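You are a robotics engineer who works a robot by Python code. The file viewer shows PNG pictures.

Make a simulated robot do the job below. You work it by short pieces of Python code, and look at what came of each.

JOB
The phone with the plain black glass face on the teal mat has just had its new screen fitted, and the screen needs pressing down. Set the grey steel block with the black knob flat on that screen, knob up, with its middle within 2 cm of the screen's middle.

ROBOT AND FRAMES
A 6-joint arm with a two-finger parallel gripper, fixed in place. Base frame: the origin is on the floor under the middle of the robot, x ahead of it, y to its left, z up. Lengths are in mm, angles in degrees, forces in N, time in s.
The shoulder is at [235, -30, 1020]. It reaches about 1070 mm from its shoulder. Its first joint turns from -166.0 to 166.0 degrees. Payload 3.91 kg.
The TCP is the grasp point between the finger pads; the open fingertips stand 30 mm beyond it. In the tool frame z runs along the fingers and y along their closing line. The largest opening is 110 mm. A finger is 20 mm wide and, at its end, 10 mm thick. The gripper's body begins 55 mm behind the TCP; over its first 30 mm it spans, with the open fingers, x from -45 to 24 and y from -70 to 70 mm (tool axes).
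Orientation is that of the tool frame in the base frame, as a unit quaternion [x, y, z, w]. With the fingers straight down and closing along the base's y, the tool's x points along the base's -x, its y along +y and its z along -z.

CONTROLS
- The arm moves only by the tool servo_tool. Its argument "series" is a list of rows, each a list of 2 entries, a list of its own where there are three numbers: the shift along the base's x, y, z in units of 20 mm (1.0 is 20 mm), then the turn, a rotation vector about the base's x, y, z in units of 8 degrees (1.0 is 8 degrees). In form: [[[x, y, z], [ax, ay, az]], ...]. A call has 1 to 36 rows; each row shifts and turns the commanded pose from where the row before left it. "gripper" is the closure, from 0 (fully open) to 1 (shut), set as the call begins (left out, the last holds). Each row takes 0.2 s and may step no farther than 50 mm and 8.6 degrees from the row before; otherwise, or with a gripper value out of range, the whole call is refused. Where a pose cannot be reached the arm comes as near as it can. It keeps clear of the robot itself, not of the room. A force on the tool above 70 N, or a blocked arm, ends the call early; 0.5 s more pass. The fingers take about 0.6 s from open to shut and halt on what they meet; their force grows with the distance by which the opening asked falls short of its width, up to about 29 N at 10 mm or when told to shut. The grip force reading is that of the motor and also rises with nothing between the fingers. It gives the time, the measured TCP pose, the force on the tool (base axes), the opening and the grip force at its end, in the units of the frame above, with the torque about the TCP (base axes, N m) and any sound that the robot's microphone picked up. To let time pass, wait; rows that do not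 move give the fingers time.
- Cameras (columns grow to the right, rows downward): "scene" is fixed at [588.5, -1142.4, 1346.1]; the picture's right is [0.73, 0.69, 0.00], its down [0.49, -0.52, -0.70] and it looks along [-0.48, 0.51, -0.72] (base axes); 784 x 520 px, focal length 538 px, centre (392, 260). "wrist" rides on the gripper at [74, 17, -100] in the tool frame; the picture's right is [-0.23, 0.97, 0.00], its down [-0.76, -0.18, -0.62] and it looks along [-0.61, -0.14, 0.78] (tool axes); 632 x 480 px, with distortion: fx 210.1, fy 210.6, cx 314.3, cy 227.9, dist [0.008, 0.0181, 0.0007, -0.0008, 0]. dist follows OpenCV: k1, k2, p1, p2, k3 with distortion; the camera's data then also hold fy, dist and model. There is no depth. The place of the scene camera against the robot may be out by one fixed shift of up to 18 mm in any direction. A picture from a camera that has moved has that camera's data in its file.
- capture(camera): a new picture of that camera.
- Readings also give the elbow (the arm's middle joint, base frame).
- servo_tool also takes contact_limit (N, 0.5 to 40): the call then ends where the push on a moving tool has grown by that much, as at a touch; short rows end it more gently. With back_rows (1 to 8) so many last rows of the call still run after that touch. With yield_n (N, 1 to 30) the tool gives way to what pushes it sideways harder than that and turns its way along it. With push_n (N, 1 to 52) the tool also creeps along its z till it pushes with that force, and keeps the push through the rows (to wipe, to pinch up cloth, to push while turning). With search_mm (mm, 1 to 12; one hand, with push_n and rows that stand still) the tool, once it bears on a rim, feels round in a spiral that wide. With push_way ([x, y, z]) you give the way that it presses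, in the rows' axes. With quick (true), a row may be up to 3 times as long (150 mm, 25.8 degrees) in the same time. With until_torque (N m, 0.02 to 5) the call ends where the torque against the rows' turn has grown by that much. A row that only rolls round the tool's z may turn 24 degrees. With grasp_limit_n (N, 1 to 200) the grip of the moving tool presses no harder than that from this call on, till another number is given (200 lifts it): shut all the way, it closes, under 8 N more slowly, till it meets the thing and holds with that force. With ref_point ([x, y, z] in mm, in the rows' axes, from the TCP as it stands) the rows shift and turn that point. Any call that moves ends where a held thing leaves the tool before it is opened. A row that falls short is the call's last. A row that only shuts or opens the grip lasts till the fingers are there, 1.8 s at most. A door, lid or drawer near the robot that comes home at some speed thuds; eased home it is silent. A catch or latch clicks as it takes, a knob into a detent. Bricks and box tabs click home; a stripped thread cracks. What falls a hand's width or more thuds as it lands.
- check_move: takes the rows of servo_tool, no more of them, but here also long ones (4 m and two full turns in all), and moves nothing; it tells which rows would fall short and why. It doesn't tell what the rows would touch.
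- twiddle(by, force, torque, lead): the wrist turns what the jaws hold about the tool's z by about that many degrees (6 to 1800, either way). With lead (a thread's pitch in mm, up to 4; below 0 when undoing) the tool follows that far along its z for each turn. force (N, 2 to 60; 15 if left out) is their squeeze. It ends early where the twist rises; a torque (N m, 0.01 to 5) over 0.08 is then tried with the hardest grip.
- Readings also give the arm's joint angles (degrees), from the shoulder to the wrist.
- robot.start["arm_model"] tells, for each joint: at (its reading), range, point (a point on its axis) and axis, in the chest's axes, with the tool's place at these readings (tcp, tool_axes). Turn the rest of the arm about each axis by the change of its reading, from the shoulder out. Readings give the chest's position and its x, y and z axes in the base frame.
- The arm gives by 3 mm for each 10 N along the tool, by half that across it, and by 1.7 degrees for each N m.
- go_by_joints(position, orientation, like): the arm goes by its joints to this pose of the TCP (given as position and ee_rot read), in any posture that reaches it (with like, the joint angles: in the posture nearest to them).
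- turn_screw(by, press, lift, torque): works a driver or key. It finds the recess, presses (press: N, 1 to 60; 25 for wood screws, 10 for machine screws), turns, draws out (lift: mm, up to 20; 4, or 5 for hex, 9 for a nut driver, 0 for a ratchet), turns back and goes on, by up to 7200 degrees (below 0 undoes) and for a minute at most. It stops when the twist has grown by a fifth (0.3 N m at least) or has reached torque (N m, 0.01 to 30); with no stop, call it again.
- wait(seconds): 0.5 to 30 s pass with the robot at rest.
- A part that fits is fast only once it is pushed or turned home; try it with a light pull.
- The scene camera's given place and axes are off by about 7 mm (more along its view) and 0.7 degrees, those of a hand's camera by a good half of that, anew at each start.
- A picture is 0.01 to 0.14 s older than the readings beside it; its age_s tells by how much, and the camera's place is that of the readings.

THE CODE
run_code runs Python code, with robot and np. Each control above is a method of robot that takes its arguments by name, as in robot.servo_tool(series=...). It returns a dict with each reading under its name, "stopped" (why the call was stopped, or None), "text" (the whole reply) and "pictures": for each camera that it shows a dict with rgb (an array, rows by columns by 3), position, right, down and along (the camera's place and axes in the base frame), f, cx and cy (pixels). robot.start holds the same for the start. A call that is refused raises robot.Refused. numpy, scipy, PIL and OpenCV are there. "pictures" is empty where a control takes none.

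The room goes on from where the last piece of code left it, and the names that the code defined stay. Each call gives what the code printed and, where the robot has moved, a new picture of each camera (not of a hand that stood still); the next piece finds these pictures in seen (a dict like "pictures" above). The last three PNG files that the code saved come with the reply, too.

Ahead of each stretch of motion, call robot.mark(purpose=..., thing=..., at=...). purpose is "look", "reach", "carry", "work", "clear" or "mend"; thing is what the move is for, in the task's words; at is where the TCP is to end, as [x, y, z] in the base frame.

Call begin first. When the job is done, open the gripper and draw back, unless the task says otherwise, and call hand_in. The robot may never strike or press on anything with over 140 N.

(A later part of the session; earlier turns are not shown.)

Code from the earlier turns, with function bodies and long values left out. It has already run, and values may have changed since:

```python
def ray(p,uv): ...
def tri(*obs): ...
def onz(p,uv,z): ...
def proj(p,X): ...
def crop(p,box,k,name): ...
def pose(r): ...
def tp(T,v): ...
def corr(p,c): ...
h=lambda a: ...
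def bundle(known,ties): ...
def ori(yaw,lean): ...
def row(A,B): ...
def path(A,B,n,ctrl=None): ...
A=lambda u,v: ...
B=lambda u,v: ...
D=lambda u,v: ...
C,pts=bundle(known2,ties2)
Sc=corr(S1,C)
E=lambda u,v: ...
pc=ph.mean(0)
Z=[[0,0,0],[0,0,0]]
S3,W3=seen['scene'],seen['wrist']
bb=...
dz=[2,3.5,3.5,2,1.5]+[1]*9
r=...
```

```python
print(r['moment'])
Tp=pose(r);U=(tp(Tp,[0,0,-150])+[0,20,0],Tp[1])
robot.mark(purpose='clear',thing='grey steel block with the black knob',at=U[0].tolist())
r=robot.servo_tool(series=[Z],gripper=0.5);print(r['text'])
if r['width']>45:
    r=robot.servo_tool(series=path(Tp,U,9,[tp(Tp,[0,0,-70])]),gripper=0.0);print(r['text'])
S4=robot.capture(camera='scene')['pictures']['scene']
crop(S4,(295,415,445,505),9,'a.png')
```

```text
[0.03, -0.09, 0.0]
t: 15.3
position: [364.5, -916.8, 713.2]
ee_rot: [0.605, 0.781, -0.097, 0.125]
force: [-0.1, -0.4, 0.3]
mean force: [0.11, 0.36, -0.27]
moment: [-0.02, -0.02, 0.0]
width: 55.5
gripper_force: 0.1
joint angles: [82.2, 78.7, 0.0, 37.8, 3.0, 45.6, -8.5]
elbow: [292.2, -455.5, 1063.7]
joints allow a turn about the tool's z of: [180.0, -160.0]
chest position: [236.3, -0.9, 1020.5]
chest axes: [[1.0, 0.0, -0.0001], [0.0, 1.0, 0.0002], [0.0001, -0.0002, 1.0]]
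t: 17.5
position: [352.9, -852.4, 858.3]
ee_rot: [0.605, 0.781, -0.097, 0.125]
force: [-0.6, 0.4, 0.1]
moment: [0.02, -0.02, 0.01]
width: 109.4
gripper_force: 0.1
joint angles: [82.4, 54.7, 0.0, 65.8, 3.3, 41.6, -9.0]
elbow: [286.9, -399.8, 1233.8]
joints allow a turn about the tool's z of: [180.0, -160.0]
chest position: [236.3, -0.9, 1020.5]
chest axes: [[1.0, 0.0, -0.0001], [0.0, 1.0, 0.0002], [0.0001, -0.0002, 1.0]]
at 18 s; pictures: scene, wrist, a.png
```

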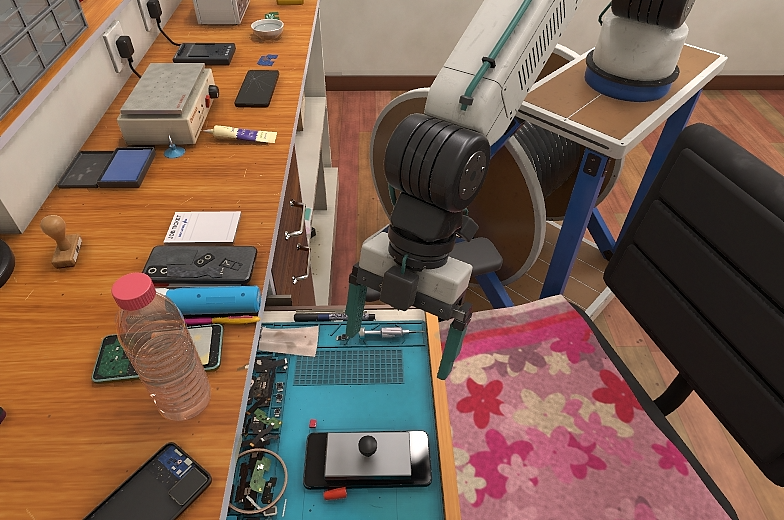

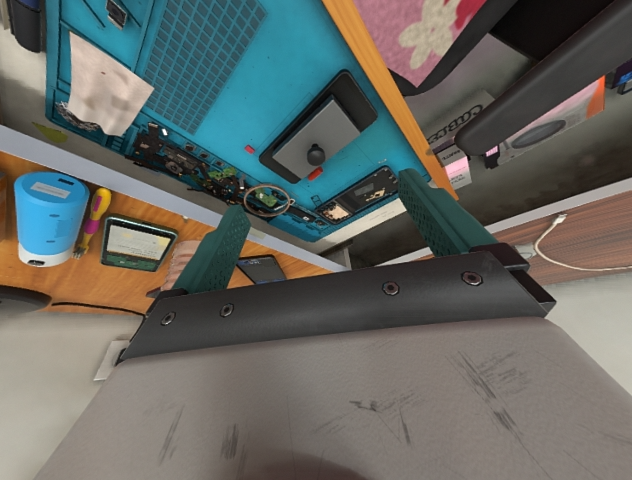

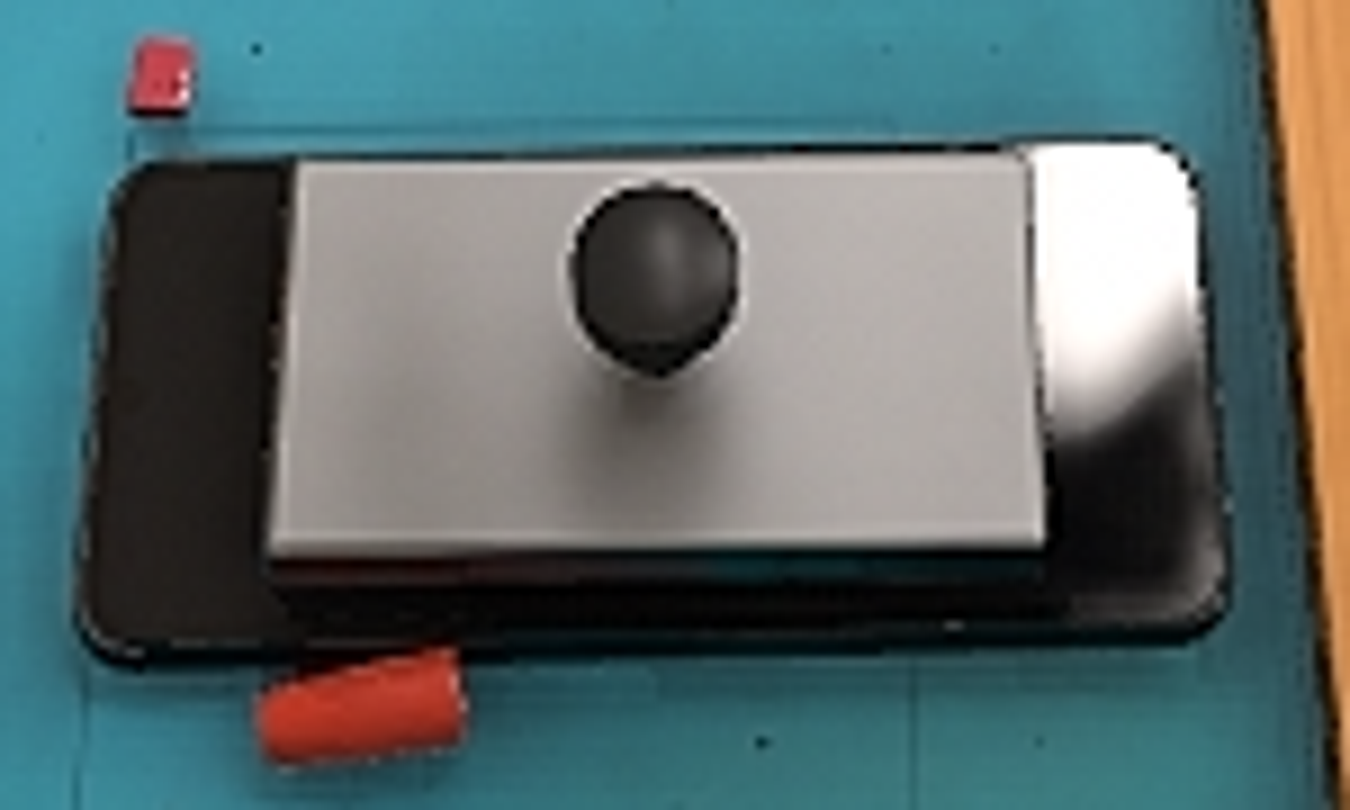

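```python
bf=np.array([onz(Sc,E(*q),678.5) for q in [(296,160),(1030,152),(1048,548),(268,557)]])
print(bf.mean(0),pc,np.linalg.norm((bf.mean(0)-pc)[:2]))
```

```text
[ 366.1   -923.175  678.5  ] [ 364.9   -923.275  665.5  ] 1.20415945787922
at 18 s; pictures: none, as the robot has not moved
```

Request:
hand_in()

```text
Handed in.
```

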